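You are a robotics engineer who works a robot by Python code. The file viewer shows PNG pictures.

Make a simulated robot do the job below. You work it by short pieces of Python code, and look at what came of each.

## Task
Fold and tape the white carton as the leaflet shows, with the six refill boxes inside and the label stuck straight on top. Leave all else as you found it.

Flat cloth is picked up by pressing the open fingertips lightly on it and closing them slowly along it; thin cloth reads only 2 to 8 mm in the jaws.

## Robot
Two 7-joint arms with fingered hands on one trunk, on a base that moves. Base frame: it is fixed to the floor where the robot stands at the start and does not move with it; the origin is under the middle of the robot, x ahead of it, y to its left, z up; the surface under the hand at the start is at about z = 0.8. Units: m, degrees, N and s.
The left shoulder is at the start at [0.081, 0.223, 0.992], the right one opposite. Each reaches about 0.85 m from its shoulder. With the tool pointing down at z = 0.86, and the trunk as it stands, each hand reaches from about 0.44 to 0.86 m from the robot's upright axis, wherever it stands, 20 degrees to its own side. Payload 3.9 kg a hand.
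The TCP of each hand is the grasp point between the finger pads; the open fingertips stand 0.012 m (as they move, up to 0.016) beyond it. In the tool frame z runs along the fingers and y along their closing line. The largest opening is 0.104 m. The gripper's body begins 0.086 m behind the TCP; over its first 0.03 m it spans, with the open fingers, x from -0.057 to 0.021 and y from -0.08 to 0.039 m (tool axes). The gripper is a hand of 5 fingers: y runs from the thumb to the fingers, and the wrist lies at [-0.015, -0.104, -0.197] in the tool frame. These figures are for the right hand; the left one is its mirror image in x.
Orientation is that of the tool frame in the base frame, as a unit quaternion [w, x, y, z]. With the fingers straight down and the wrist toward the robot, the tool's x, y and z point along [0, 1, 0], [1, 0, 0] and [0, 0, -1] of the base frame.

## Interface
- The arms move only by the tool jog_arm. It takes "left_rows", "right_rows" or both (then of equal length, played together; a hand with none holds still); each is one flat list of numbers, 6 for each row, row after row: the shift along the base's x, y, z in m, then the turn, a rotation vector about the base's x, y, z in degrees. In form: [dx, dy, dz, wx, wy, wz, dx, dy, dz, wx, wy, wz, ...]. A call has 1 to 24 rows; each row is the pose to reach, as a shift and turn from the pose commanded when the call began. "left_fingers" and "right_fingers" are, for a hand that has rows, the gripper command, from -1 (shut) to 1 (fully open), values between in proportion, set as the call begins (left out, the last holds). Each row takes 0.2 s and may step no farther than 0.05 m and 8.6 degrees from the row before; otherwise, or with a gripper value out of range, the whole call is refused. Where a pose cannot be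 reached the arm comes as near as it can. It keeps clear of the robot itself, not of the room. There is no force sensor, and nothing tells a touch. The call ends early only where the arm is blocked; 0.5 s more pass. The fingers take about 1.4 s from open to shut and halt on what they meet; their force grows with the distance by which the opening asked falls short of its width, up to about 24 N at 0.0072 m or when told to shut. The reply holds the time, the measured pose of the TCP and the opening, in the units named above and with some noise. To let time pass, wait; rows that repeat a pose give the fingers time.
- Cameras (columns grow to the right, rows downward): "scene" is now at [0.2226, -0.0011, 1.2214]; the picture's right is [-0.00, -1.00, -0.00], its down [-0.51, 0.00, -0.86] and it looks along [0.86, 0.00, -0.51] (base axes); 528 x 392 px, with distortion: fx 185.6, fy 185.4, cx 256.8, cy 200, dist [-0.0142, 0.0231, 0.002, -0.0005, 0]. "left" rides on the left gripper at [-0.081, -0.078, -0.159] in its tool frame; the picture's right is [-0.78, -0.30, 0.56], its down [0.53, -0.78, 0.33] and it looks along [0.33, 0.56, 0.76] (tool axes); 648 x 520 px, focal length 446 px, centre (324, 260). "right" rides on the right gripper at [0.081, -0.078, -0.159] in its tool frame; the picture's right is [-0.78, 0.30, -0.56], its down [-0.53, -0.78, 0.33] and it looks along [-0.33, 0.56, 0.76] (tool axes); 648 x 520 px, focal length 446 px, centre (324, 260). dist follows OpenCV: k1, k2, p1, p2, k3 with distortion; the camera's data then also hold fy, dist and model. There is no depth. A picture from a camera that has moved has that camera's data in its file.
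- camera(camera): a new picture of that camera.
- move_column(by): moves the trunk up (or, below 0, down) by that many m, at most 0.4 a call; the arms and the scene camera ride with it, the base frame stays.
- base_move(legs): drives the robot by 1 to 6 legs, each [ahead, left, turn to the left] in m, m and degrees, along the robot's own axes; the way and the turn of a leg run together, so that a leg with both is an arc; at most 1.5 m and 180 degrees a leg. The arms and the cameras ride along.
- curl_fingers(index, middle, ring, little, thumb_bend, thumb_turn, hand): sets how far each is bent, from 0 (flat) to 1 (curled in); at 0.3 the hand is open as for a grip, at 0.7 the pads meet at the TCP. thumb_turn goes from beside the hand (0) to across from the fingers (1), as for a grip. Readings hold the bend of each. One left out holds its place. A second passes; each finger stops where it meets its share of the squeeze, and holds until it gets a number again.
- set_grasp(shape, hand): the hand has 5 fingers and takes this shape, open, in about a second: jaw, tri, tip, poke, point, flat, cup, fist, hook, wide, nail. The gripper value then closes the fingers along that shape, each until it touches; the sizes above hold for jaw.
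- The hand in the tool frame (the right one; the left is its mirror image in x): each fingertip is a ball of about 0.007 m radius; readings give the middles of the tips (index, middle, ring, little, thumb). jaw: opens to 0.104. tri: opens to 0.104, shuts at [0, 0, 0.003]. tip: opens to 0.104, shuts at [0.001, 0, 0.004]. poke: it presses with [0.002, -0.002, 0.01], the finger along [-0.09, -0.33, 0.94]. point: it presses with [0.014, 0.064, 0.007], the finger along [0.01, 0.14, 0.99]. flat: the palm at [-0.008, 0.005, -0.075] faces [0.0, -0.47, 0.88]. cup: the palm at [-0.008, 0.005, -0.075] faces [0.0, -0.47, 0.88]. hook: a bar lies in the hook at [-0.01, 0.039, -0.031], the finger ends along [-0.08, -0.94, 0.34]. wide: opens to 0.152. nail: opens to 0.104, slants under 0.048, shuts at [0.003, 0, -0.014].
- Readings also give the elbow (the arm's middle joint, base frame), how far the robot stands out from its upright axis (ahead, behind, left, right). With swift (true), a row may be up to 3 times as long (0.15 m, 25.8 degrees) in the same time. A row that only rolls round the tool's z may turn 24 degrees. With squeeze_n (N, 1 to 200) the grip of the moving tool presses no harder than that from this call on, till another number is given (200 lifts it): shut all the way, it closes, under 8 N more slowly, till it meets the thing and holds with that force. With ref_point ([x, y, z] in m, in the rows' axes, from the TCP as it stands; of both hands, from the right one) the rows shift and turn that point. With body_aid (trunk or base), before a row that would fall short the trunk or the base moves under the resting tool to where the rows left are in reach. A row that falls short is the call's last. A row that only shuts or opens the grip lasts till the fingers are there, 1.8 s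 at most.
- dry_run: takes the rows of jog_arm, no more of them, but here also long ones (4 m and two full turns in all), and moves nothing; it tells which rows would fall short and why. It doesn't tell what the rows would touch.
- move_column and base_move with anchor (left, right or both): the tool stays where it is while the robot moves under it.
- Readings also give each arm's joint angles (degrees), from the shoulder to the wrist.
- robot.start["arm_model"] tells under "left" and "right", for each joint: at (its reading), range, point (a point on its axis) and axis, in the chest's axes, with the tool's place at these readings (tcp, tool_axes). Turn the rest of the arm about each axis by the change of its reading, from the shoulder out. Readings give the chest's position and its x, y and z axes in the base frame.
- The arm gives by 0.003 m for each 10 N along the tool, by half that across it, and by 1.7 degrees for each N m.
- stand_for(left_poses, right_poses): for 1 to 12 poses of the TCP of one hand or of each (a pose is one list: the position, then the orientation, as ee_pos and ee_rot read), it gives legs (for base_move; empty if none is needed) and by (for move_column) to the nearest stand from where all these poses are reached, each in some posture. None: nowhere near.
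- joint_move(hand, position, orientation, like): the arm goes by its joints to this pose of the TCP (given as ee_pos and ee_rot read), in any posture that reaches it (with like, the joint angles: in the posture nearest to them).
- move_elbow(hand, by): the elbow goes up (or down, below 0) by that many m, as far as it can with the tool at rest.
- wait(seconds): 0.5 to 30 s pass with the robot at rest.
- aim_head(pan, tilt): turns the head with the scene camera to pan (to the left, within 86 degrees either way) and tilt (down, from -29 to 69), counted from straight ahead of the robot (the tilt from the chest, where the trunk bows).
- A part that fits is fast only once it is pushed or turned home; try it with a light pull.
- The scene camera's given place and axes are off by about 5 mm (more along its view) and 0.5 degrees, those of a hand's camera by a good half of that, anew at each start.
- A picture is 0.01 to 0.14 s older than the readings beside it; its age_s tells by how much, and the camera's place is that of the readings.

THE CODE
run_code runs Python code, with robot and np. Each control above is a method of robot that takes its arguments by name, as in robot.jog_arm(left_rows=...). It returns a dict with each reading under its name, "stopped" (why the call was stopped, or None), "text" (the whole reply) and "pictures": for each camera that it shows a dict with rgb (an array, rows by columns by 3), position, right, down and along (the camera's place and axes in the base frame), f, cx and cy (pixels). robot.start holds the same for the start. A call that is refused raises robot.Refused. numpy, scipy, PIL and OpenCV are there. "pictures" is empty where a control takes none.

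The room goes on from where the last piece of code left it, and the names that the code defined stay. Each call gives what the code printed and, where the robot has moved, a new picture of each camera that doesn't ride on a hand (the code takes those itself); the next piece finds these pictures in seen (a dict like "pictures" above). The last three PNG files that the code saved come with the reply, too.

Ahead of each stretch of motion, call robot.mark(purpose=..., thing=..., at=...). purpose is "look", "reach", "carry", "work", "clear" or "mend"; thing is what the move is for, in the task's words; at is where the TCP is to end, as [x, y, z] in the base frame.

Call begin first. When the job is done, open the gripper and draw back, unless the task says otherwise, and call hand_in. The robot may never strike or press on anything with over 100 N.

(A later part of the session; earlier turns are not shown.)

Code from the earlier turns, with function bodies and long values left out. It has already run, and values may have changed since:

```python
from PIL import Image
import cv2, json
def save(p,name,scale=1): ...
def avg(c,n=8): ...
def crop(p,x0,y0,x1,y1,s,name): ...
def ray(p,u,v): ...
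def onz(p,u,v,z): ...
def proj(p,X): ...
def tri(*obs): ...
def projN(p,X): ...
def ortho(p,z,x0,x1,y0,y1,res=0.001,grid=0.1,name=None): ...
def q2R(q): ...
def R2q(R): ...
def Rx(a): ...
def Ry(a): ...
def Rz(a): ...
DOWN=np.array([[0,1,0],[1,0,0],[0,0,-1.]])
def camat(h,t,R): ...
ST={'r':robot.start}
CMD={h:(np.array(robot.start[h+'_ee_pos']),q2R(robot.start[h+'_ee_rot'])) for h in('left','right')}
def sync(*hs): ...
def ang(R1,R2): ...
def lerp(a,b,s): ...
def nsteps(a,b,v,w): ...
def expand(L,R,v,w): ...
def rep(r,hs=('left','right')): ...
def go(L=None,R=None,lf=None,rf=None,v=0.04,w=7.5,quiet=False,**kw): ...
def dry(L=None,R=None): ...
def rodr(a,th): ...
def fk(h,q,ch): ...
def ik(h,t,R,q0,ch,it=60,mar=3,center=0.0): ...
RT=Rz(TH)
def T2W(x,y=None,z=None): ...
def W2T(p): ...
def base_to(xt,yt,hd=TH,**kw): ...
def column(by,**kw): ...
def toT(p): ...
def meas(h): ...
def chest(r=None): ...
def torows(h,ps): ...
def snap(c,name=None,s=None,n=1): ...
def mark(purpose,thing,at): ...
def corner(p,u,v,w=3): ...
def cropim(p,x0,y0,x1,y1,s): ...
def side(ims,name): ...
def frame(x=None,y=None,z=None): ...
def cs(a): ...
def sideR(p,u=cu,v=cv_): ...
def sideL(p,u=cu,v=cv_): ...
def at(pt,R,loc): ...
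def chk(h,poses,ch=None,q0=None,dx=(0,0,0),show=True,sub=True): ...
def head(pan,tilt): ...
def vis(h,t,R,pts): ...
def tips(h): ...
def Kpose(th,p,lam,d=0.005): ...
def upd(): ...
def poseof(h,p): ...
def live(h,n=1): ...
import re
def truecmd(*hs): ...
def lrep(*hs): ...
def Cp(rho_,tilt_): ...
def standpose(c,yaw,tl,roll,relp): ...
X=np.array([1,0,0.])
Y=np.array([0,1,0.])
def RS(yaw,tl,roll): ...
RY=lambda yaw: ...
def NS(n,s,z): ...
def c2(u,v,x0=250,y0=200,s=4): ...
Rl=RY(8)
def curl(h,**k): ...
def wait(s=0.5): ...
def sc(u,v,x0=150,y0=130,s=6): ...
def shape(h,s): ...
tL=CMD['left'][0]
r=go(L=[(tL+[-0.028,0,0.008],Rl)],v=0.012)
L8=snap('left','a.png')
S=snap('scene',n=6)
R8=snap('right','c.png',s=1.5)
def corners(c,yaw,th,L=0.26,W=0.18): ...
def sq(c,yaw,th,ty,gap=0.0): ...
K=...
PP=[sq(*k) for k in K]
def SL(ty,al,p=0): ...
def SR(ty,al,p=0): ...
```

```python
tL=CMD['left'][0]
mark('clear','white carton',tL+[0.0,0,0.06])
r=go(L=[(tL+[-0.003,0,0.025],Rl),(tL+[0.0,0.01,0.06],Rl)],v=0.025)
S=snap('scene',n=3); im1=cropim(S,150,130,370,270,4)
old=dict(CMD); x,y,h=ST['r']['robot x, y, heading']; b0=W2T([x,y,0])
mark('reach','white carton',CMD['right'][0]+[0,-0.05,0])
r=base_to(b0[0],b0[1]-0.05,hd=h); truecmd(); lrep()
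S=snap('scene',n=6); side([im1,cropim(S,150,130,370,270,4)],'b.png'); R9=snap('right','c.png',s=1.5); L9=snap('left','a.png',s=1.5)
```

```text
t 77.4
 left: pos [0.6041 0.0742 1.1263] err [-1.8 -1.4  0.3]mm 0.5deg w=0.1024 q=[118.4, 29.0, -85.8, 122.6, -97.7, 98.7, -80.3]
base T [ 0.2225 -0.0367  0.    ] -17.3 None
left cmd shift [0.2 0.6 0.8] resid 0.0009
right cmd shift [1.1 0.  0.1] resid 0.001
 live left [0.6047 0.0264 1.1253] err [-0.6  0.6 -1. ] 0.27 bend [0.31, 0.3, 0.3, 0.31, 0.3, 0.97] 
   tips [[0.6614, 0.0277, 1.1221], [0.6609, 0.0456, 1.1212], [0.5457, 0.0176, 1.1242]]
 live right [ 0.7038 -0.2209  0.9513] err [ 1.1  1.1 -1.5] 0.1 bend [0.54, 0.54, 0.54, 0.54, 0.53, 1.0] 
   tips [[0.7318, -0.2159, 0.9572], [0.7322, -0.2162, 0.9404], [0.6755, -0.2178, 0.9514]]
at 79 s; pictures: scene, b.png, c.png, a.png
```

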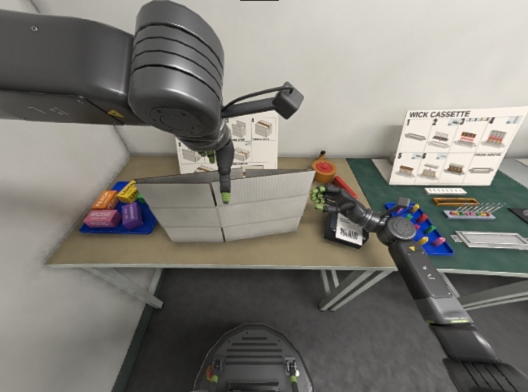

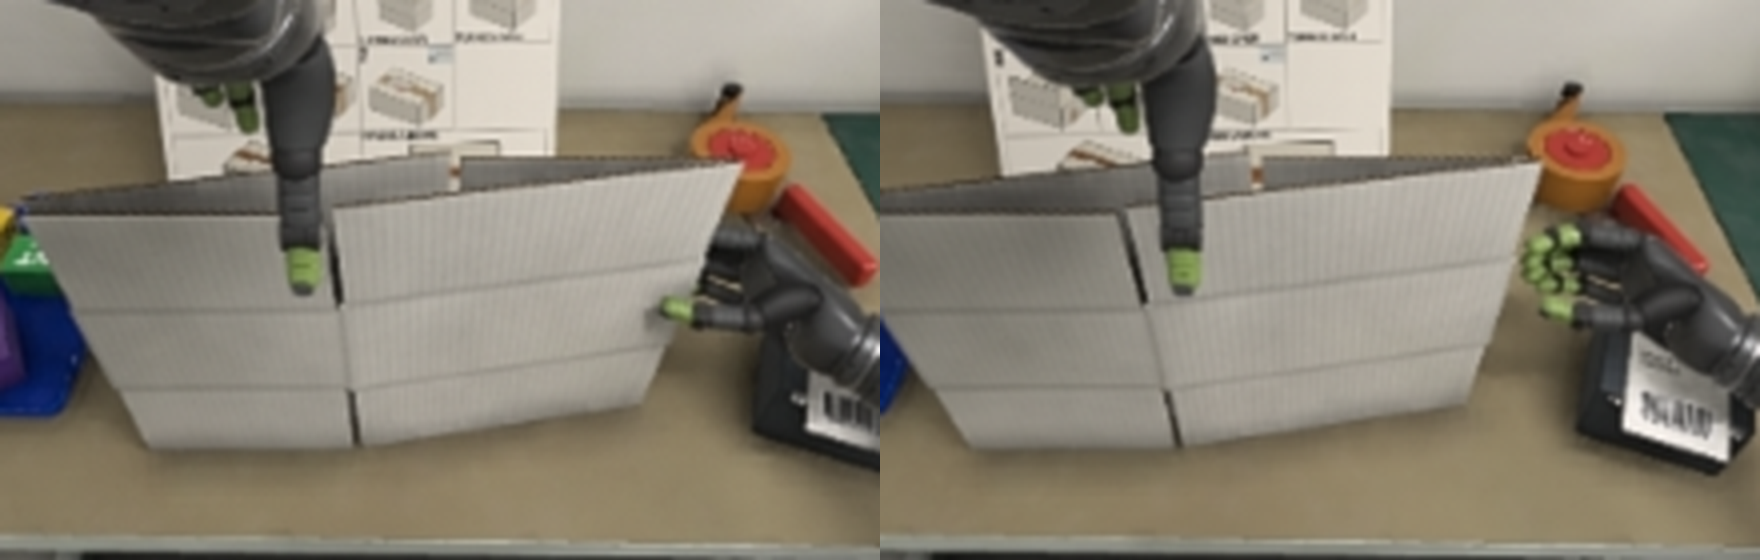

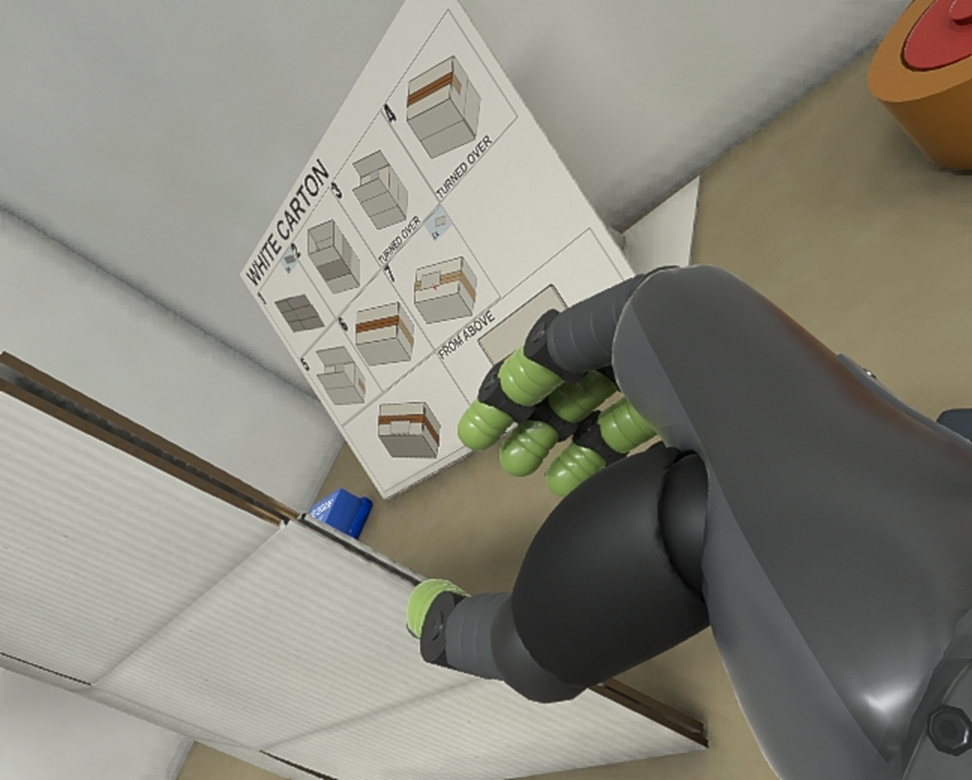

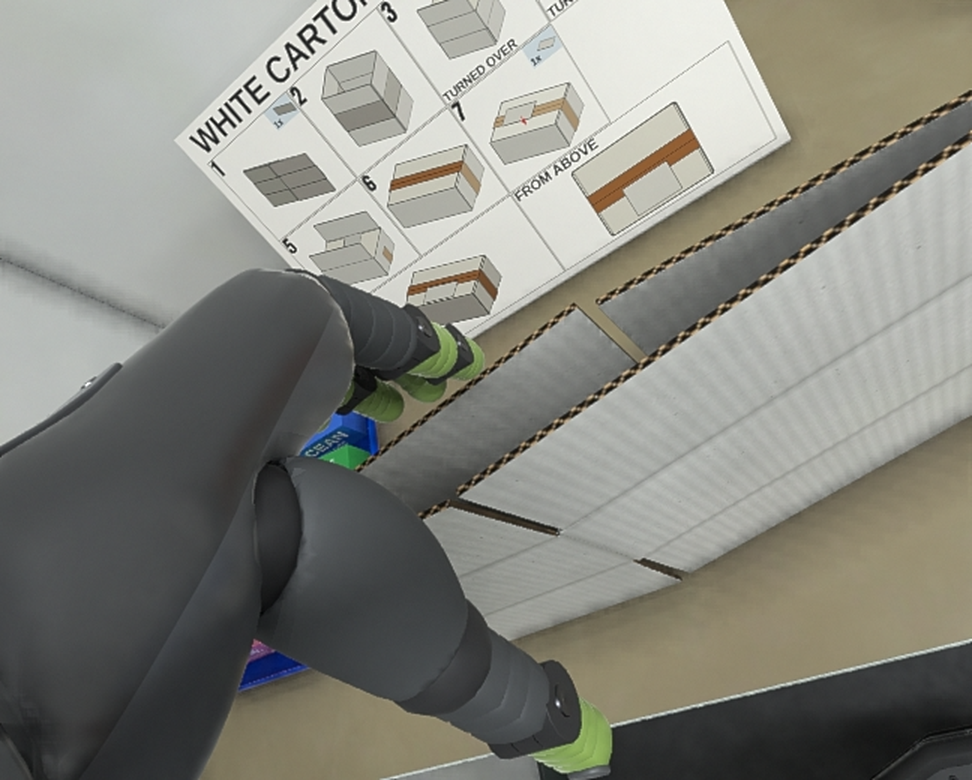

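```python
print('C top',tri((R8,363/1.5,474/1.5),(R9,295/1.5,518/1.5)))
print('D',tri((L9,560/1.5,532/1.5),(R9,91/1.5,684/1.5)),tri((L9,636/1.5,561/1.5),(R9,262/1.5,751/1.5)))
Lw=[([.61,.10,1.135],SL(8,18)),([.635,.24,1.125],SL(8,40)),([.642,.295,1.05],SL(7,56)),([.642,.285,.95],SL(6,62))]
chk('left',Lw)
mark('reach','white carton',Lw[-1][0])
r=go(L=Lw,R=[([.694,-.218,.948],SR(4,80))],lf=-0.99,rf=-0.99,v=0.04); print(W2T(r['left_elbow']),r['left_fingertips'],r['right_fingertips']); lrep()
R9b=snap('right','c.png',s=1.5); L9b=snap('left','a.png',s=1.5); S=snap('scene',n=6); cropim(S,110,130,370,270,5).save('b.png')
```

```text
C top (array([ 0.6916, -0.18  ,  0.9891]), [0.001, 0.001])
D (array([0.6385, 0.0694, 0.9908]), [0.0004, 0.0004]) (array([0.6391, 0.0723, 0.8854]), [0.0003, 0.0003])
l 0 [118  56 -86 132 -99  80 -87] err 0mm 0.0deg elbow [0.42 0.45 1.26] wrist [0.5  0.16 1.32]
l 1 [  98   89  -77  123  -82   53 -122] err 0mm 0.0deg elbow [0.26 0.52 1.18] wrist [0.51 0.36 1.27]
l 2 [  89   96  -92  112  -46   32 -165] err 0mm 0.0deg elbow [0.22 0.52 1.18] wrist [0.52 0.45 1.15]
l 3 [ 128   98 -144  114  -49   22 -169] err 18mm 6.5deg elbow [0.22 0.51 1.14] wrist [0.5  0.43 1.06]
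t 83.5
 left: pos [0.6402 0.2906 0.995 ] err [-1.8  5.6 45. ]mm 3.1deg w=0.0211 q=[135.2, 99.2, -144.8, 110.9, -44.8, 29.4, -173.1]
 right: pos [ 0.6938 -0.217   0.9489] err [-0.2  1.   0.9]mm 0.2deg w=0.0001 q=[11.9, 40.4, -8.2, 97.4, -68.2, 48.5, -165.2]
[0.2224 0.5137 1.1355] [[-0.0068, 0.0522, 0.0051], [0.0105, 0.0042, 0.0043], [0.0269, 0.0044, 0.0014], [0.042, 0.0051, -0.0118], [0.0, -0.0061, 0.003]] [[0.0081, 0.0038, 0.0042], [-0.0114, 0.001, 0.0032], [-0.0281, 0.0043, -0.0006], [-0.0419, 0.0055, -0.0124], [-0.0007, -0.0007, 0.001]]
 live left [0.6399 0.2918 0.9948] err [-2.1  6.8 44.8] 2.93 bend [0.34, 0.71, 0.71, 0.71, 0.72, 1.0] 
   tips [[0.6927, 0.2902, 0.9981], [0.6439, 0.2939, 0.9836], [0.6342, 0.2885, 0.9932]]
 live right [ 0.6949 -0.2172  0.9483] err [0.9 0.8 0.3] 0.21 bend [0.7, 0.72, 0.71, 0.71, 0.74, 1.0] 
   tips [[0.6983, -0.2114, 0.9555], [0.6958, -0.216, 0.9365], [0.6941, -0.2164, 0.9474]]
at 86 s; pictures: scene, c.png, a.png, b.png
```

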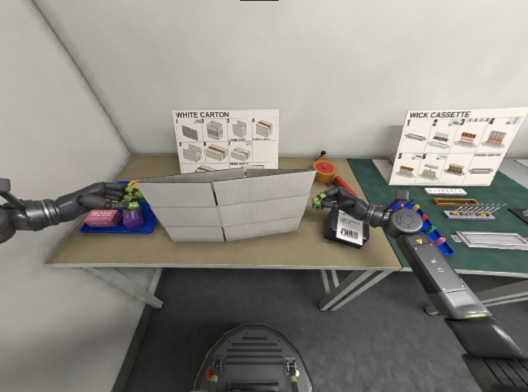

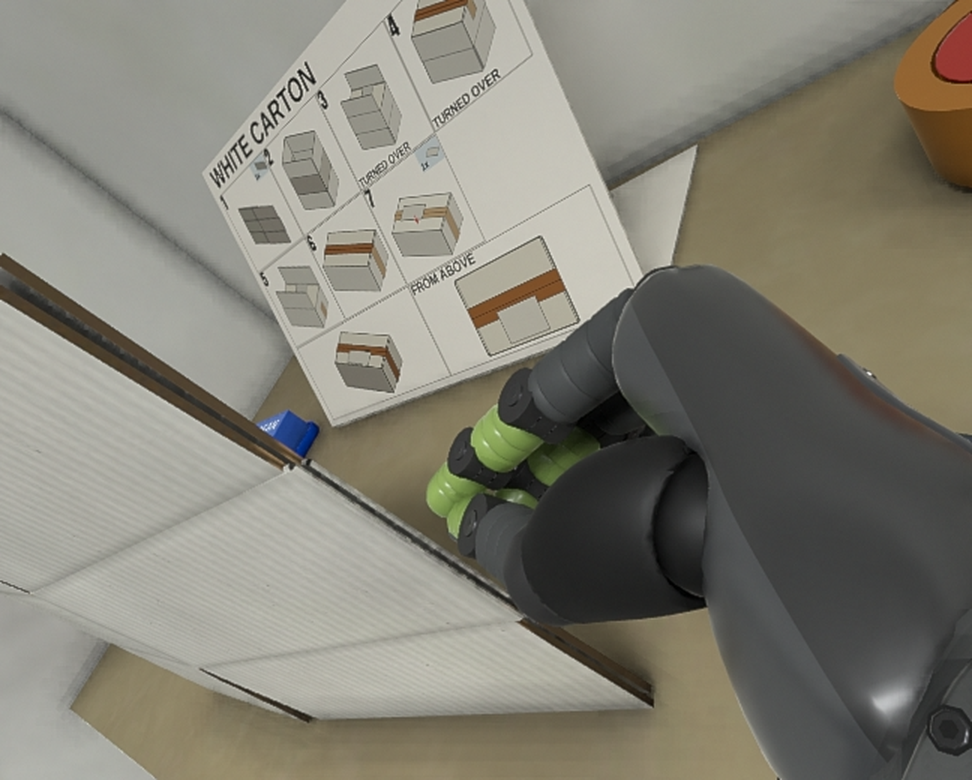

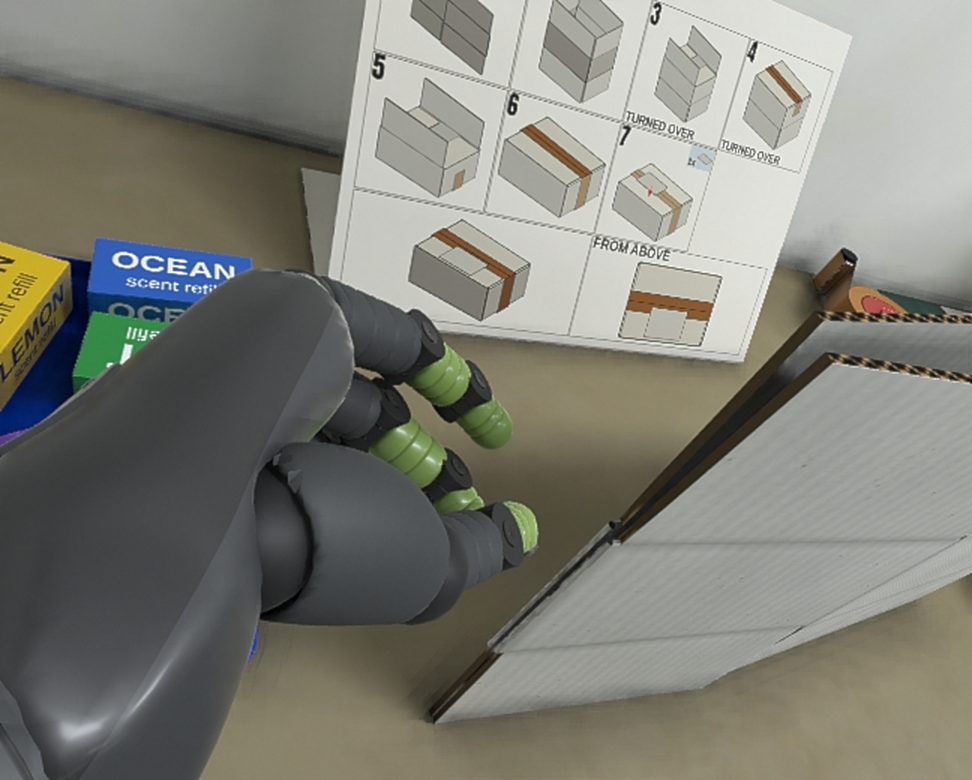

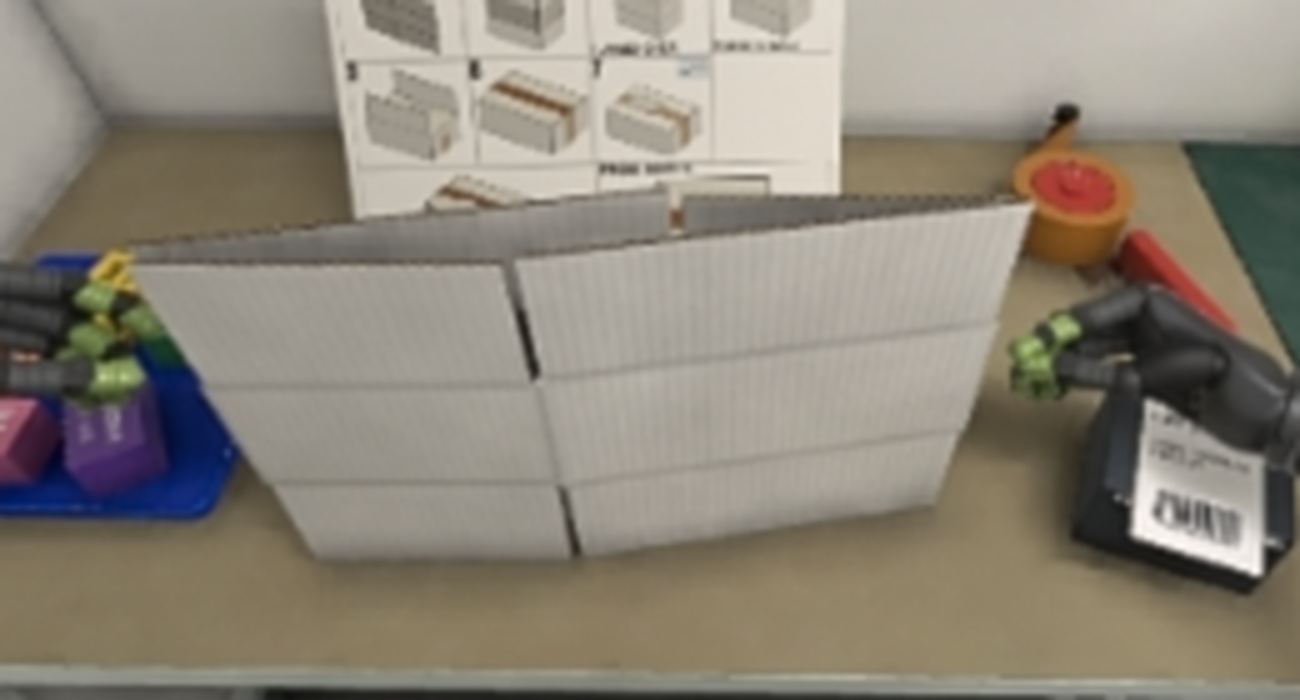

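```python
sync('left'); truecmd('left')
print('A',tri((L9b,613/1.5,528/1.5),(S,110+202/5,130+385/5)), onz(L9b,616/1.5,533/1.5,.991), onz(L9b,492/1.5,647/1.5,.891))
print('C',onz(R9b,298/1.5,462/1.5,.991), onz(R9b,522/1.5,618/1.5,.891),tri((R9,295/1.5,518/1.5),(R9b,298/1.5,462/1.5)))
q0=np.array(ST['r']['left_joint angles']); ch=chest()
def jpath(h,q0,q1,n=8):
    for s in np.linspace(0,1,n+1):
        p,R,pts,_=fk(h,np.array(q0)*(1-s)+np.array(q1)*s,chest()); print(np.round(p,3),'z',np.round(R[:,2],2),'elbow',np.round(pts[3],2))
for tgt,Rt in(([.645,.30,.95],SL(0,70)),([.645,.30,.95],SL(6,80))):
    q,ep,er,pts=ik('left',np.array(tgt),Rt,[10,55,-10,105,-70,30,-158],ch,center=6); print(np.round(q),ep,er); jpath('left',q0,q)
```

```text
left cmd shift [-4.3 -1.5  0.6] resid 0.0192
A (array([0.6346, 0.2551, 0.9972]), [0.0005, 0.0005]) [0.637  0.2492 0.991 ] [0.6383 0.2493 0.891 ]
C [ 0.6888 -0.1866  0.991 ] [ 0.687  -0.1871  0.891 ] (array([ 0.6921, -0.1769,  0.9875]), [0.0001, 0.0001])
[   3.   40.   21.   94.  -75.   73. -168.] 3.2339465787057636e-05 0.012914501638483953
[0.637 0.292 0.996] z [ 0.1  -0.85 -0.51] elbow [0.22 0.52 1.13]
[0.648 0.288 1.017] z [ 0.02 -0.76 -0.65] elbow [0.25 0.52 1.17]
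[0.662 0.258 1.033] z [-0.08 -0.68 -0.73] elbow [0.29 0.51 1.18]
[0.673 0.215 1.042] z [-0.16 -0.64 -0.75] elbow [0.33 0.51 1.17]
[0.679 0.177 1.048] z [-0.21 -0.65 -0.73] elbow [0.36 0.49 1.13]
[0.683 0.159 1.049] z [-0.24 -0.71 -0.66] elbow [0.37 0.47 1.08]
[0.685 0.173 1.039] z [-0.22 -0.8  -0.56] elbow [0.36 0.45 1.02]
[0.679 0.222 1.007] z [-0.14 -0.89 -0.44] elbow [0.32 0.43 0.97]
[0.645 0.3   0.95 ] z [ 0.   -0.94 -0.34] elbow [0.26 0.41 0.93]
[  -1.   34.   25.   95.  -72.   69. -166.] 2.6511496657278964e-05 0.013996776735418747
[0.637 0.292 0.996] z [ 0.1  -0.85 -0.51] elbow [0.22 0.52 1.13]
[0.65  0.283 1.02 ] z [ 0.01 -0.76 -0.65] elbow [0.25 0.52 1.17]
[0.666 0.245 1.037] z [-0.08 -0.69 -0.72] elbow [0.3  0.51 1.18]
[0.676 0.194 1.048] z [-0.17 -0.67 -0.72] elbow [0.34 0.5  1.16]
[0.68  0.149 1.057] z [-0.23 -0.7  -0.68] elbow [0.37 0.48 1.12]
[0.684 0.131 1.062] z [-0.25 -0.78 -0.58] elbow [0.38 0.46 1.06]
[0.688 0.15  1.053] z [-0.22 -0.87 -0.43] elbow [0.36 0.44 1.  ]
[0.683 0.21  1.017] z [-0.1  -0.95 -0.28] elbow [0.32 0.41 0.94]
[0.645 0.3   0.95 ] z [ 0.1  -0.98 -0.17] elbow [0.24 0.38 0.91]
at 86 s; pictures: scene
```

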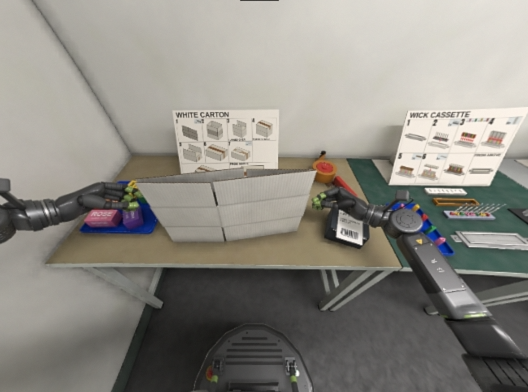

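```python
def truecmd(*hs):
    hs=hs or ('left','right')
    txt=robot.dry_run(**{h+'_rows':[0.]*6 for h in hs})['text']
    for h in hs:
        m=re.search(h+r' fingertips at the last pose.*?: (\[\[.*\]\])',txt); Pw=np.array(json.loads(m.group(1)))@RT
        loc=np.array(ST['r'][h+'_fingertips']); R=CMD[h][1]; E=Pw-loc@R.T
        md=np.median(E,0); good=np.abs(E-md).max(1)<0.0015; t=E[good].mean(0) if good.any() else md
        print(h,'cmd shift',np.round((t-CMD[h][0])*1000,1),good.sum()); CMD[h]=(t,R)
sync('left'); truecmd('left')
_go=go
def go(L=None,R=None,**kw):
    r=_go(L=L,R=R,**kw)
    head_=r['text'].split('t: ')[0].strip() if not r['text'].startswith('t:') else ''
    if head_: print('NOTE:',head_[:500])
    for h,W in(('left',L),('right',R)):
        if W:
            t,Rm=meas(h)
            if np.linalg.norm(t-CMD[h][0])>0.02 or ang(Rm,CMD[h][1])>5: print('!!! FELL SHORT',h); sync(h); truecmd(h)
    return r
print(ST['r']['text'][:700])
for al,p in((45,0),(50,-10),(40,0)):
    P_=[((.64,.28,.96),SL(6,al,p))]+[(sq(*k)[0][0]+[0,0,.01],SL(t,al,p)) for k,t in zip(K,(6,3,-3,-8,-10))]
    print(al,p); chk('left',P_); print(robot.dry_run(left_rows=torows('left',[(np.array(a),b) for a,b in P_]))['text'].split('left fingertips')[0])
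```

```text
left cmd shift [-0.2 -1.   0.3] 3
t: 83.5
left_ee_pos: [0.6975, 0.0883, 0.995]
left_ee_rot: [0.316, 0.669, 0.557, -0.378]
left_grip_width: 0.0211
left_shape: jaw
left_bend: [0.34, 0.71, 0.71, 0.71, 0.72, 1.0]
left_fingertips: [[-0.0068, 0.0522, 0.0051], [0.0105, 0.0042, 0.0043], [0.0269, 0.0044, 0.0014], [0.042, 0.0051, -0.0118], [0.0, -0.0061, 0.003]]
left_joint angles: [135.2, 99.2, -144.8, 110.9, -44.8, 29.4, -173.1]
left_elbow: [0.3644, 0.425, 1.1355]
left hand out of reach, approached as far as the arm can: row 12 (row 12: joint 3, 7 at its end (1 is at the shoulder); short by 0.012 m and 1.0 degrees)
right_ee_pos: [0.5986, -0.4125, 0.9489]
right_ee_rot: [-0.4, 0.601, 0.475, 0.503]
right_grip_width: 0.0001
right_shape: 
45 0
l 0 [  92   92 -107  115  -68   23 -156] err 0mm 0.0deg elbow [0.25 0.52 1.17] wrist [0.52 0.42 1.09]
l 1 [  81   83  -95  108  -70   23 -152] err 0mm 0.0deg elbow [0.29 0.51 1.16] wrist [0.57 0.41 1.08]
l 2 [  73   75  -83  100  -70   27 -154] err 0mm 0.0deg elbow [0.34 0.5  1.14] wrist [0.61 0.39 1.08]
l 3 [  64   60  -66   88  -75   38 -156] err 0mm 0.0deg elbow [0.4  0.46 1.1 ] wrist [0.68 0.35 1.08]
l 4 [  63   46  -59   78  -81   46 -158] err 0mm 0.0deg elbow [0.45 0.42 1.07] wrist [0.73 0.3  1.08]
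l 5 [  62   43  -57   78  -83   47 -158] err 0mm 0.0deg elbow [0.46 0.4  1.06] wrist [0.74 0.28 1.08]
every row is in reach

50 -10
l 0 [  18   85  -28  105  -53   39 -169] err 0mm 0.0deg elbow [0.26 0.52 1.14] wrist [0.55 0.44 1.09]
l 1 [  24   69  -22   98  -72   51 -158] err 0mm 0.0deg elbow [0.3  0.49 1.06] wrist [0.6  0.43 1.08]
l 2 [  35   58  -25   89  -79   60 -159] err 0mm 0.0deg elbow [0.35 0.46 1.03] wrist [0.65 0.42 1.08]
l 3 [  49   44  -32   75  -84   67 -164] err 0mm 0.0deg elbow [0.43 0.41 1.02] wrist [0.72 0.37 1.08]
l 4 [  58   35  -38   63  -84   68 -168] err 0mm 0.0deg elbow [0.48 0.37 1.03] wrist [0.77 0.32 1.08]
l 5 [  59   33  -40   64  -84   68 -168] err 0mm 0.0deg elbow [0.48 0.36 1.03] wrist [0.78 0.3  1.08]
left hand would fall short: row 1, 2, 3, 4 (row 1: joint 3, 7 at its end (1 is at the shoulder); short by 0.028 m and 10.0 degrees; another posture of the arm reaches the last pose; with body_aid the robot looks for a place from which the rows are in reach)

40 0
l 0 [  91   92 -104  117  -82   26 -144] err 0mm 0.0deg elbow [0.25 0.52 1.17] wrist [0.52 0.41 1.1 ]
l 1 [  83   83  -95  110  -83   26 -141] err 0mm 0.0deg elbow [0.3  0.51 1.16] wrist [0.57 0.39 1.1 ]
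l 2 [  78   75  -87  102  -81   29 -145] err 0mm 0.0deg elbow [0.34 0.5  1.15] wrist [0.61 0.38 1.1 ]
l 3 [  71   60  -74   89  -80   38 -152] err 0mm 0.0deg elbow [0.41 0.47 1.11] wrist [0.68 0.34 1.1 ]
l 4 [  69   48  -68   80  -83   44 -155] err 0mm 0.0deg elbow [0.46 0.42 1.09] wrist [0.73 0.29 1.1 ]
l 5 [  69   45  -67   80  -85   45 -154] err 0mm 0.0deg elbow [0.47 0.41 1.08] wrist [0.74 0.27 1.1 ]
every row is in reach
at 86 s; pictures: scene
```

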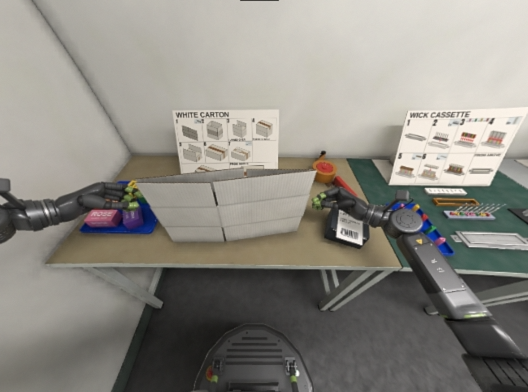

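```python
def go(L=None,R=None,**kw):
    r=_go(L=L,R=R,**kw)
    for ln in r['text'].split('\n'):
        if not re.match(r'^(t|left_[a-z_ ]+|right_[a-z_ ]+|trunk travel.*|robot x.*|stands out|chest \w+|head pan.*|(left|right) joints allow.*): ',ln): print('NOTE:',ln[:400])
    for h,W in(('left',L),('right',R)):
        if W and (h+' hand out of reach') in r['text']: print('!!! FELL SHORT',h); sync(h); truecmd(h)
    return r
mark('reach','white carton',[.6375,.275,.955])
r=go(L=[([.637,.285,.975],SL(6,50)),([.6365,.275,.955],SL(6,45))],R=[([.690,-.213,.947],SR(5,80)),([.688,-.208,.945],SR(6,80))],lf=-0.94,rf=-0.94,v=0.008,w=3); print(W2T(r['left_elbow']),r['left_fingertips'],r['right_fingertips']); lrep()
R9=snap('right'); L9=snap('left'); S=snap('scene',n=6); cropim(S,110,130,370,270,5).save('b.png')
side([cropim(L9,250,230,470,460,3),cropim(R9,170,230,390,460,3)],'a.png')
```

```text
t 87.5
 left: pos [0.6361 0.2729 0.9553] err [-0.4 -2.1  0.3]mm 0.3deg w=0.0037 q=[124.0, 93.7, -138.5, 116.6, -72.4, 23.4, -153.0]
 right: pos [ 0.6884 -0.2069  0.9447] err [ 0.4  1.1 -0.3]mm 0.2deg w=0.003 q=[12.2, 39.7, -9.2, 97.1, -68.1, 49.6, -166.3]
[0.245  0.5177 1.1617] [[-0.0064, 0.0091, 0.0042], [0.0106, 0.0096, 0.0039], [0.0278, 0.0088, 0.0004], [0.0427, 0.0111, -0.0119], [-0.0007, -0.0098, 0.0031]] [[0.0057, 0.0094, 0.0042], [-0.011, 0.0089, 0.004], [-0.0277, 0.0092, 0.0005], [-0.0421, 0.0111, -0.0121], [-0.0004, -0.0086, 0.0032]]
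 live left [0.6351 0.2731 0.954 ] err [-1.4 -1.9 -1. ] 0.36 bend [0.69, 0.68, 0.69, 0.69, 0.68, 1.0] 
   tips [[0.6449, 0.2666, 0.9556], [0.6441, 0.2788, 0.9437], [0.6256, 0.2694, 0.9523]]
 live right [ 0.6896 -0.2067  0.9447] err [ 1.6  1.3 -0.3] 0.24 bend [0.68, 0.69, 0.69, 0.69, 0.68, 1.0] 
   tips [[0.6984, -0.2006, 0.9496], [0.6982, -0.2038, 0.9332], [0.6807, -0.2045, 0.9437]]
at 88 s; pictures: scene, b.png, a.png
```

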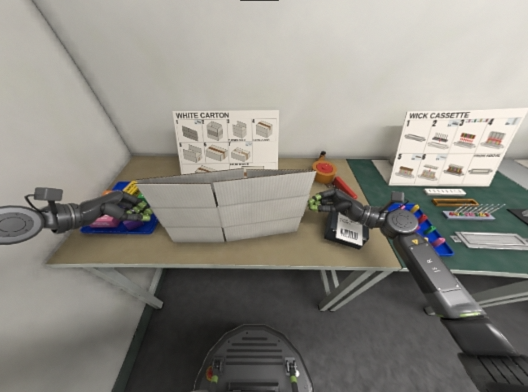

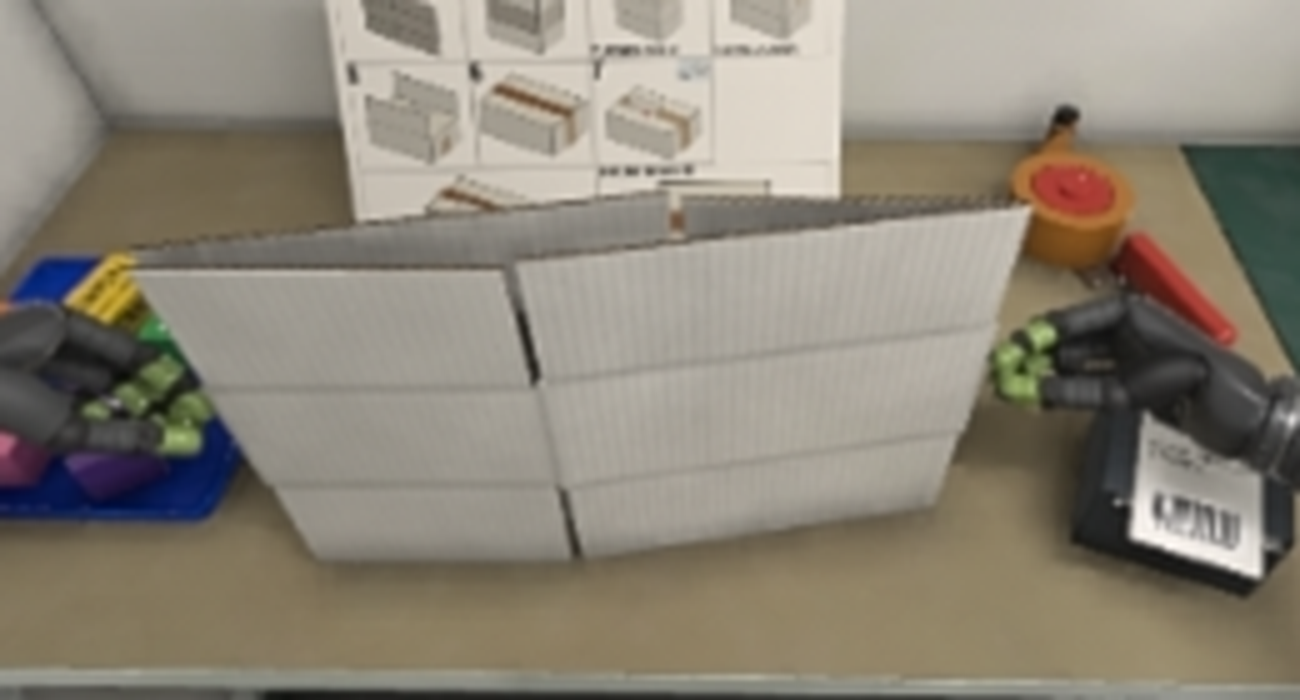

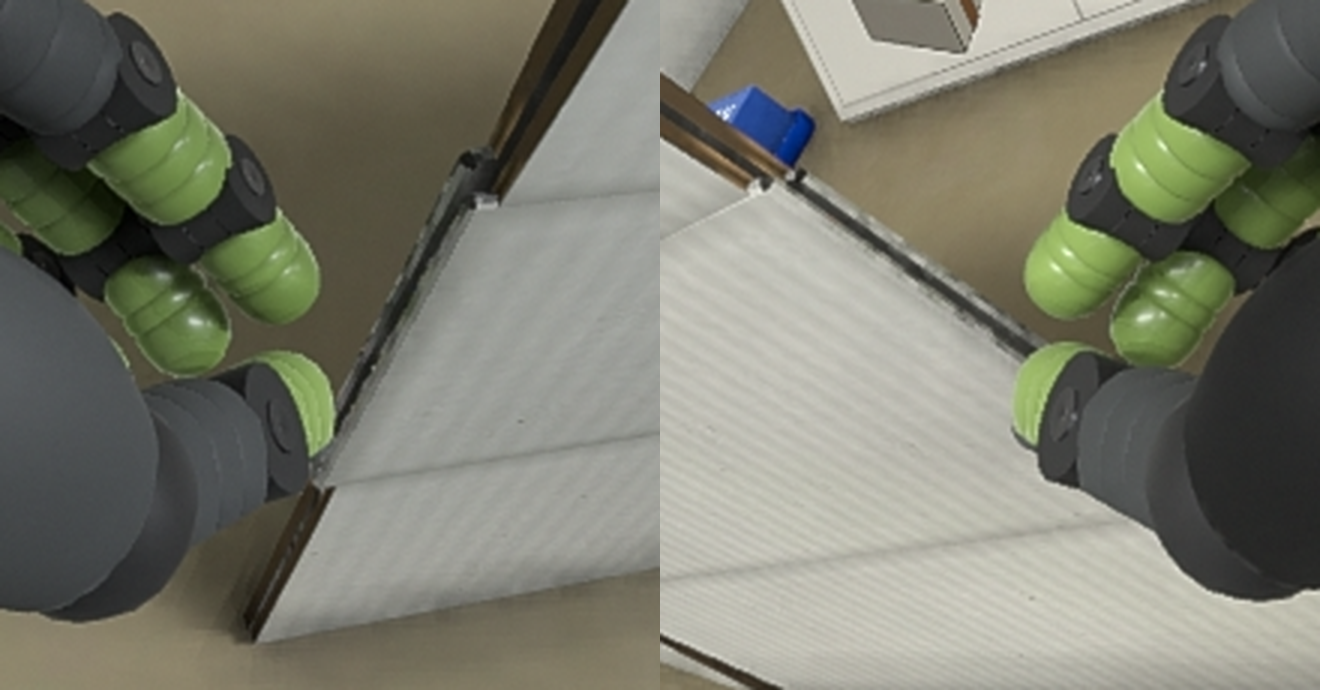

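```python
Ae=onz(L9,250+472/3,230+178/3,.991); Ae2=onz(L9,250+316/3,230+478/3,.891); Ce=onz(R9,170+122/3,230+176/3,.991); print(Ae,Ae2,Ce,tri((L9b,615/1.5,532/1.5),(L9,250+472/3,230+178/3)),tri((R9b,298/1.5,462/1.5),(R9,170+122/3,230+176/3)))
# squeeze path: TCP pairs from wanted corner places
def sqp(c,yaw,th,tyl,tyr,al=45,ar=80):
    A,B,C,D=corners(c,yaw,th); d=(A-C)/np.linalg.norm(A-C)
    return (A+d*0.011+[0,0,0.008],SL(tyl,al)),(C-d*0.009,SR(tyr,ar))
A_=np.array([.6385,.2495,.945]);C_=np.array([.687,-.187,.945]); print(np.linalg.norm(A_-C_),(A_+C_)/2,np.degrees(np.arctan2(-(A_-C_)[0],(A_-C_)[1])))
K=[((.6628,.0312,.945),10.4,10,6,6),((.667,.03,.945),13,22,4,4),((.68,.025,.945),13,40,0,0),((.70,.015,.945),9,65,-5,-8),((.72,.0,.945),3,90,-10,-15),((.725,.0,.945),1,104,-12,-18)]
PP=[sqp(*k) for k in K]; print(PP[0][0][0],PP[0][1][0])
chk('left',[p[0] for p in PP]);chk('right',[p[1] for p in PP]); print(dry(L=[p[0] for p in PP],R=[p[1] for p in PP])['stopped'])
```

```text
[0.6358 0.2496 0.991 ] [0.6365 0.2477 0.891 ] [ 0.6886 -0.187   0.991 ] (array([0.6378, 0.2482, 0.989 ]), [0.0006, 0.0006]) (array([ 0.6901, -0.183 ,  0.9896]), [0.0001, 0.0001])
0.43918617919966474 [0.6627 0.0312 0.945 ] 6.340191745909922
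[0.6375 0.26   0.953 ] [ 0.6879 -0.1956  0.945 ]
l 0 [  97   90 -114  118  -77   20 -147] err 0mm 0.0deg elbow [0.25 0.52 1.17] wrist [0.52 0.4  1.08]
l 1 [  85   87 -101  114  -71   21 -153] err 0mm 0.0deg elbow [0.27 0.52 1.17] wrist [0.54 0.4  1.08]
l 2 [  74   79  -87  105  -66   26 -159] err 0mm 0.0deg elbow [0.32 0.51 1.15] wrist [0.59 0.39 1.08]
l 3 [  62   63  -65   91  -72   39 -160] err 0mm 0.0deg elbow [0.38 0.47 1.1 ] wrist [0.67 0.36 1.08]
l 4 [  61   46  -56   77  -80   48 -162] err 0mm 0.0deg elbow [0.45 0.41 1.06] wrist [0.73 0.31 1.08]
l 5 [  61   41  -54   74  -83   50 -162] err 0mm 0.0deg elbow [0.46 0.39 1.05] wrist [0.75 0.29 1.08]
r 0 [  12   33   -4   97  -76   55 -163] err 0mm 0.0deg elbow [ 0.31 -0.43  0.91] wrist [ 0.6  -0.4   0.96]
r 1 [  10   30   -1  100  -81   56 -160] err 0mm 0.0deg elbow [ 0.3  -0.42  0.9 ] wrist [ 0.59 -0.4   0.96]
r 2 [   4   29    1  107  -85   51 -156] err 0mm 0.0deg elbow [ 0.27 -0.42  0.89] wrist [ 0.56 -0.39  0.96]
r 3 [  -5   32   -3  118  -96   36 -145] err 0mm 0.0deg elbow [ 0.23 -0.43  0.9 ] wrist [ 0.51 -0.35  0.96]
r 4 [  -8   30   -8  125 -122   29 -124] err 0mm 0.0deg elbow [ 0.21 -0.42  0.89] wrist [ 0.48 -0.31  0.96]
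r 5 [  -9   21   -9  127 -134   33 -120] err 0mm 0.0deg elbow [ 0.2  -0.37  0.87] wrist [ 0.47 -0.27  0.96]
every row is in reach
left fingertips at the last pose, as now bent (base frame): [[0.82, -0.14, 0.955], [0.826, -0.129, 0.943], [0.833, -0.116, 0.933], [0.844, -0.101, 0.932], [0.806, -0.126, 0.951]]
right fingertips at the last pose, as now bent (base frame): [[0.581, -0.3, 0.95], [0.58, -0.302, 0.933], [0.576, -0.308, 0.917], [0.569, -0.321, 0.905], [0.566, -0.291, 0.944]]
None
at 88 s; pictures: scene
```

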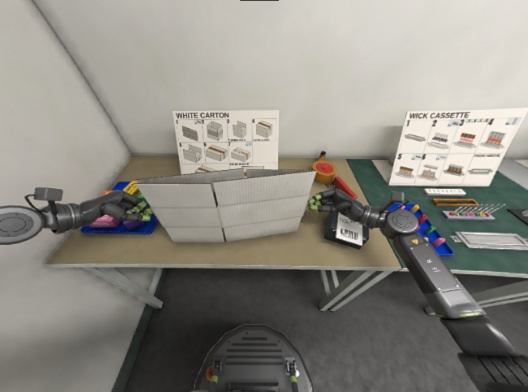

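```python
mark('work','white carton',PP[2][1][0])
r=go(L=[p[0] for p in PP[:3]],R=[p[1] for p in PP[:3]],v=[0.007,0.004,0.007],w=3); print(r['left_fingertips'],r['right_fingertips']); lrep()
R9=snap('right'); L9=snap('left'); S=snap('scene',n=3); cropim(S,110,130,370,270,5).save('b.png')
side([cropim(L9,250,230,470,460,3),cropim(R9,170,230,390,460,3)],'a.png')
```

```text
t 90.8
 left: pos [0.6929 0.2416 0.9538] err [ 0.7 -1.2  0.8]mm 0.4deg w=0.002 q=[99.7, 78.5, -115.9, 105.8, -55.2, 21.5, -166.2]
 right: pos [ 0.6679 -0.1922  0.9449] err [ 0.  -1.3 -0.1]mm 0.3deg w=0.0018 q=[4.4, 41.4, -8.9, 107.6, -74.5, 38.2, -159.4]
[[-0.0064, 0.0091, 0.0042], [0.0106, 0.0096, 0.0039], [0.0278, 0.0088, 0.0004], [0.0427, 0.0111, -0.0119], [-0.0006, -0.0111, 0.0038]] [[0.0057, 0.0094, 0.0042], [-0.011, 0.0089, 0.004], [-0.0277, 0.0092, 0.0005], [-0.0421, 0.0111, -0.0121], [0.0001, -0.0111, 0.0041]]
 live left [0.6921 0.2426 0.9535] err [-0.2 -0.2  0.5] 0.56 bend [0.68, 0.68, 0.69, 0.69, 0.7, 1.0] 
   tips [[0.7012, 0.2351, 0.9551], [0.7016, 0.2472, 0.9432], [0.6809, 0.2395, 0.9513]]
 live right [ 0.6694 -0.1897  0.9458] err [1.6 1.2 0.8] 0.3 bend [0.68, 0.69, 0.69, 0.69, 0.7, 1.0] 
   tips [[0.6788, -0.1845, 0.9507], [0.6784, -0.1877, 0.9343], [0.6583, -0.1856, 0.9451]]
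at 91 s; pictures: scene, b.png, a.png
```

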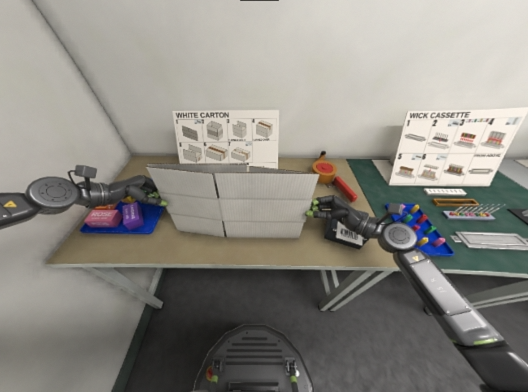

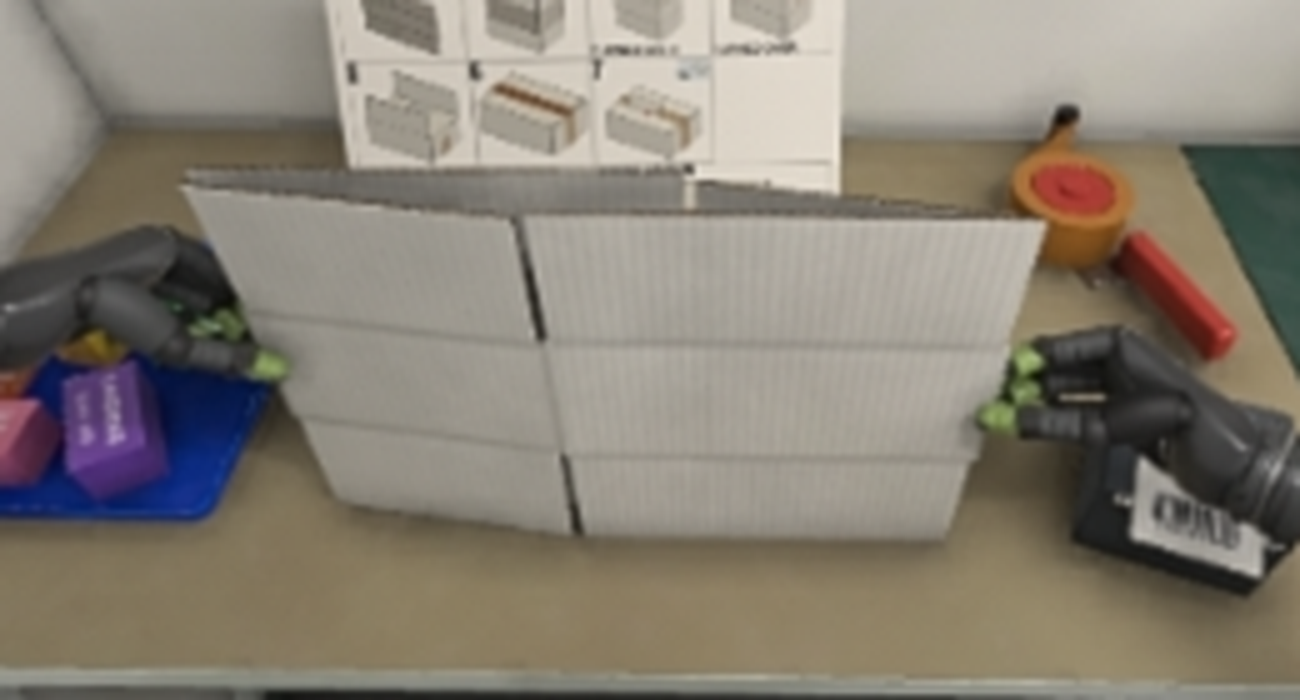

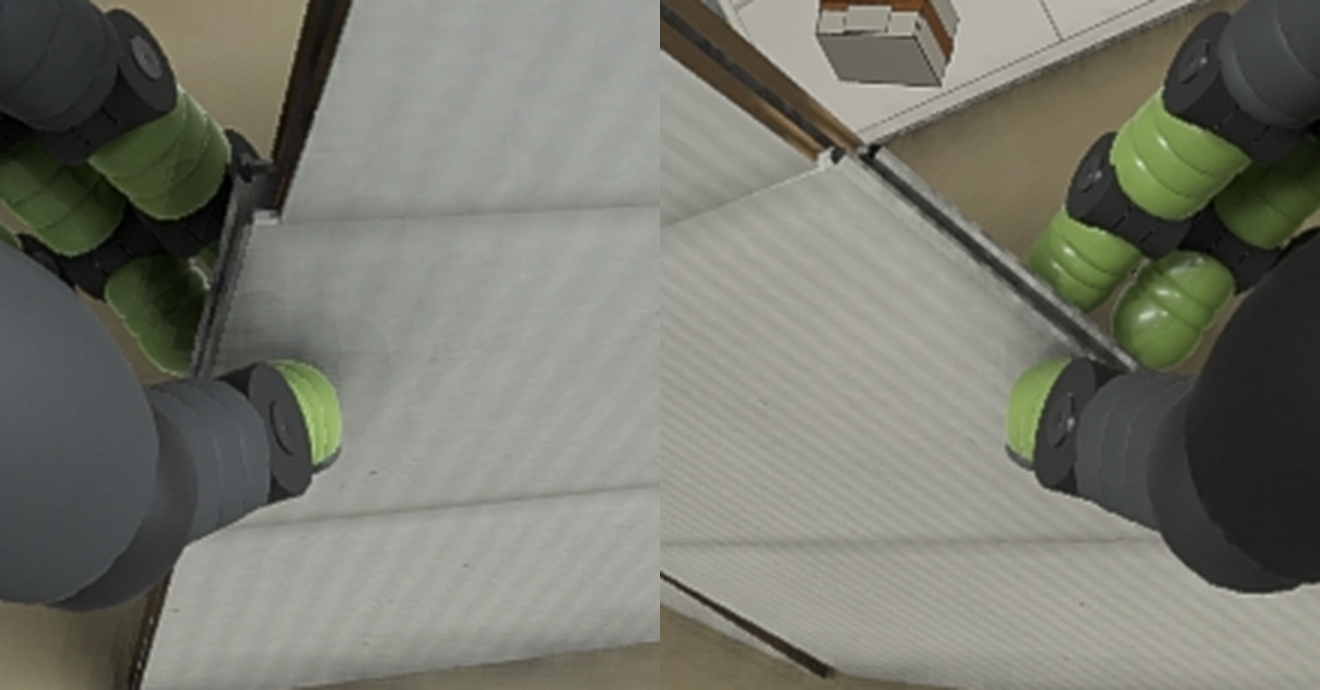

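```python
mark('mend','white carton',[.671,-.118,.94])
Lw=[([.692,.243,.945],SL(-2,47)),([.691,.232,.925],SL(-3,50)),([.690,.215,.915],SL(-3,50)),([.689,.200,.915],SL(-3,50))]
Rw=[([.668,-.187,.945],SR(-2,80)),([.669,-.165,.942],SR(-3,80)),([.671,-.135,.94],SR(-3,80)),([.672,-.118,.94],SR(-3,80))]
print(dry(L=Lw,R=Rw)['stopped'])
r=go(L=Lw,R=Rw,lf=1,rf=1,v=[0.004,0.012,0.012,0.006]); lrep()
R9=snap('right'); L9=snap('left'); S=snap('scene',n=3); cropim(S,110,130,370,270,5).save('b.png')
side([Image.fromarray(L9['rgb']),Image.fromarray(R9['rgb'])],'a.png')
```

```text
every row is in reach
left fingertips at the last pose, as now bent (base frame): [[0.723, -0.023, 0.917], [0.727, -0.013, 0.904], [0.732, 0.0, 0.894], [0.74, 0.017, 0.891], [0.706, -0.012, 0.913]]
right fingertips at the last pose, as now bent (base frame): [[0.617, -0.309, 0.945], [0.616, -0.312, 0.928], [0.614, -0.319, 0.912], [0.611, -0.333, 0.9], [0.598, -0.303, 0.939]]
None
t 93.4
 left: pos [0.6895 0.1994 0.9164] err [ 0.5 -0.6  1.4]mm 0.3deg w=0.0985 q=[50.7, 73.0, -66.5, 104.2, -64.4, 24.6, -164.5]
 right: pos [ 0.6723 -0.117   0.9392] err [ 0.3  1.  -0.8]mm 0.4deg w=0.0982 q=[9.1, 37.5, -21.3, 112.5, -97.6, 27.2, -139.8]
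 live left [0.69   0.1999 0.9166] err [ 1.  -0.1  1.6] 0.41 bend [0.3, 0.3, 0.3, 0.32, 0.34, 0.97] 
   tips [[0.7481, 0.1907, 0.9195], [0.7488, 0.2, 0.905], [0.6304, 0.2015, 0.9164]]
 live right [ 0.6735 -0.1159  0.9383] err [ 1.5  2.1 -1.7] 0.32 bend [0.31, 0.3, 0.3, 0.3, 0.33, 0.97] 
   tips [[0.7303, -0.1143, 0.944], [0.7315, -0.1175, 0.9269], [0.6141, -0.1113, 0.9378]]
at 93 s; pictures: scene, b.png, a.png
```

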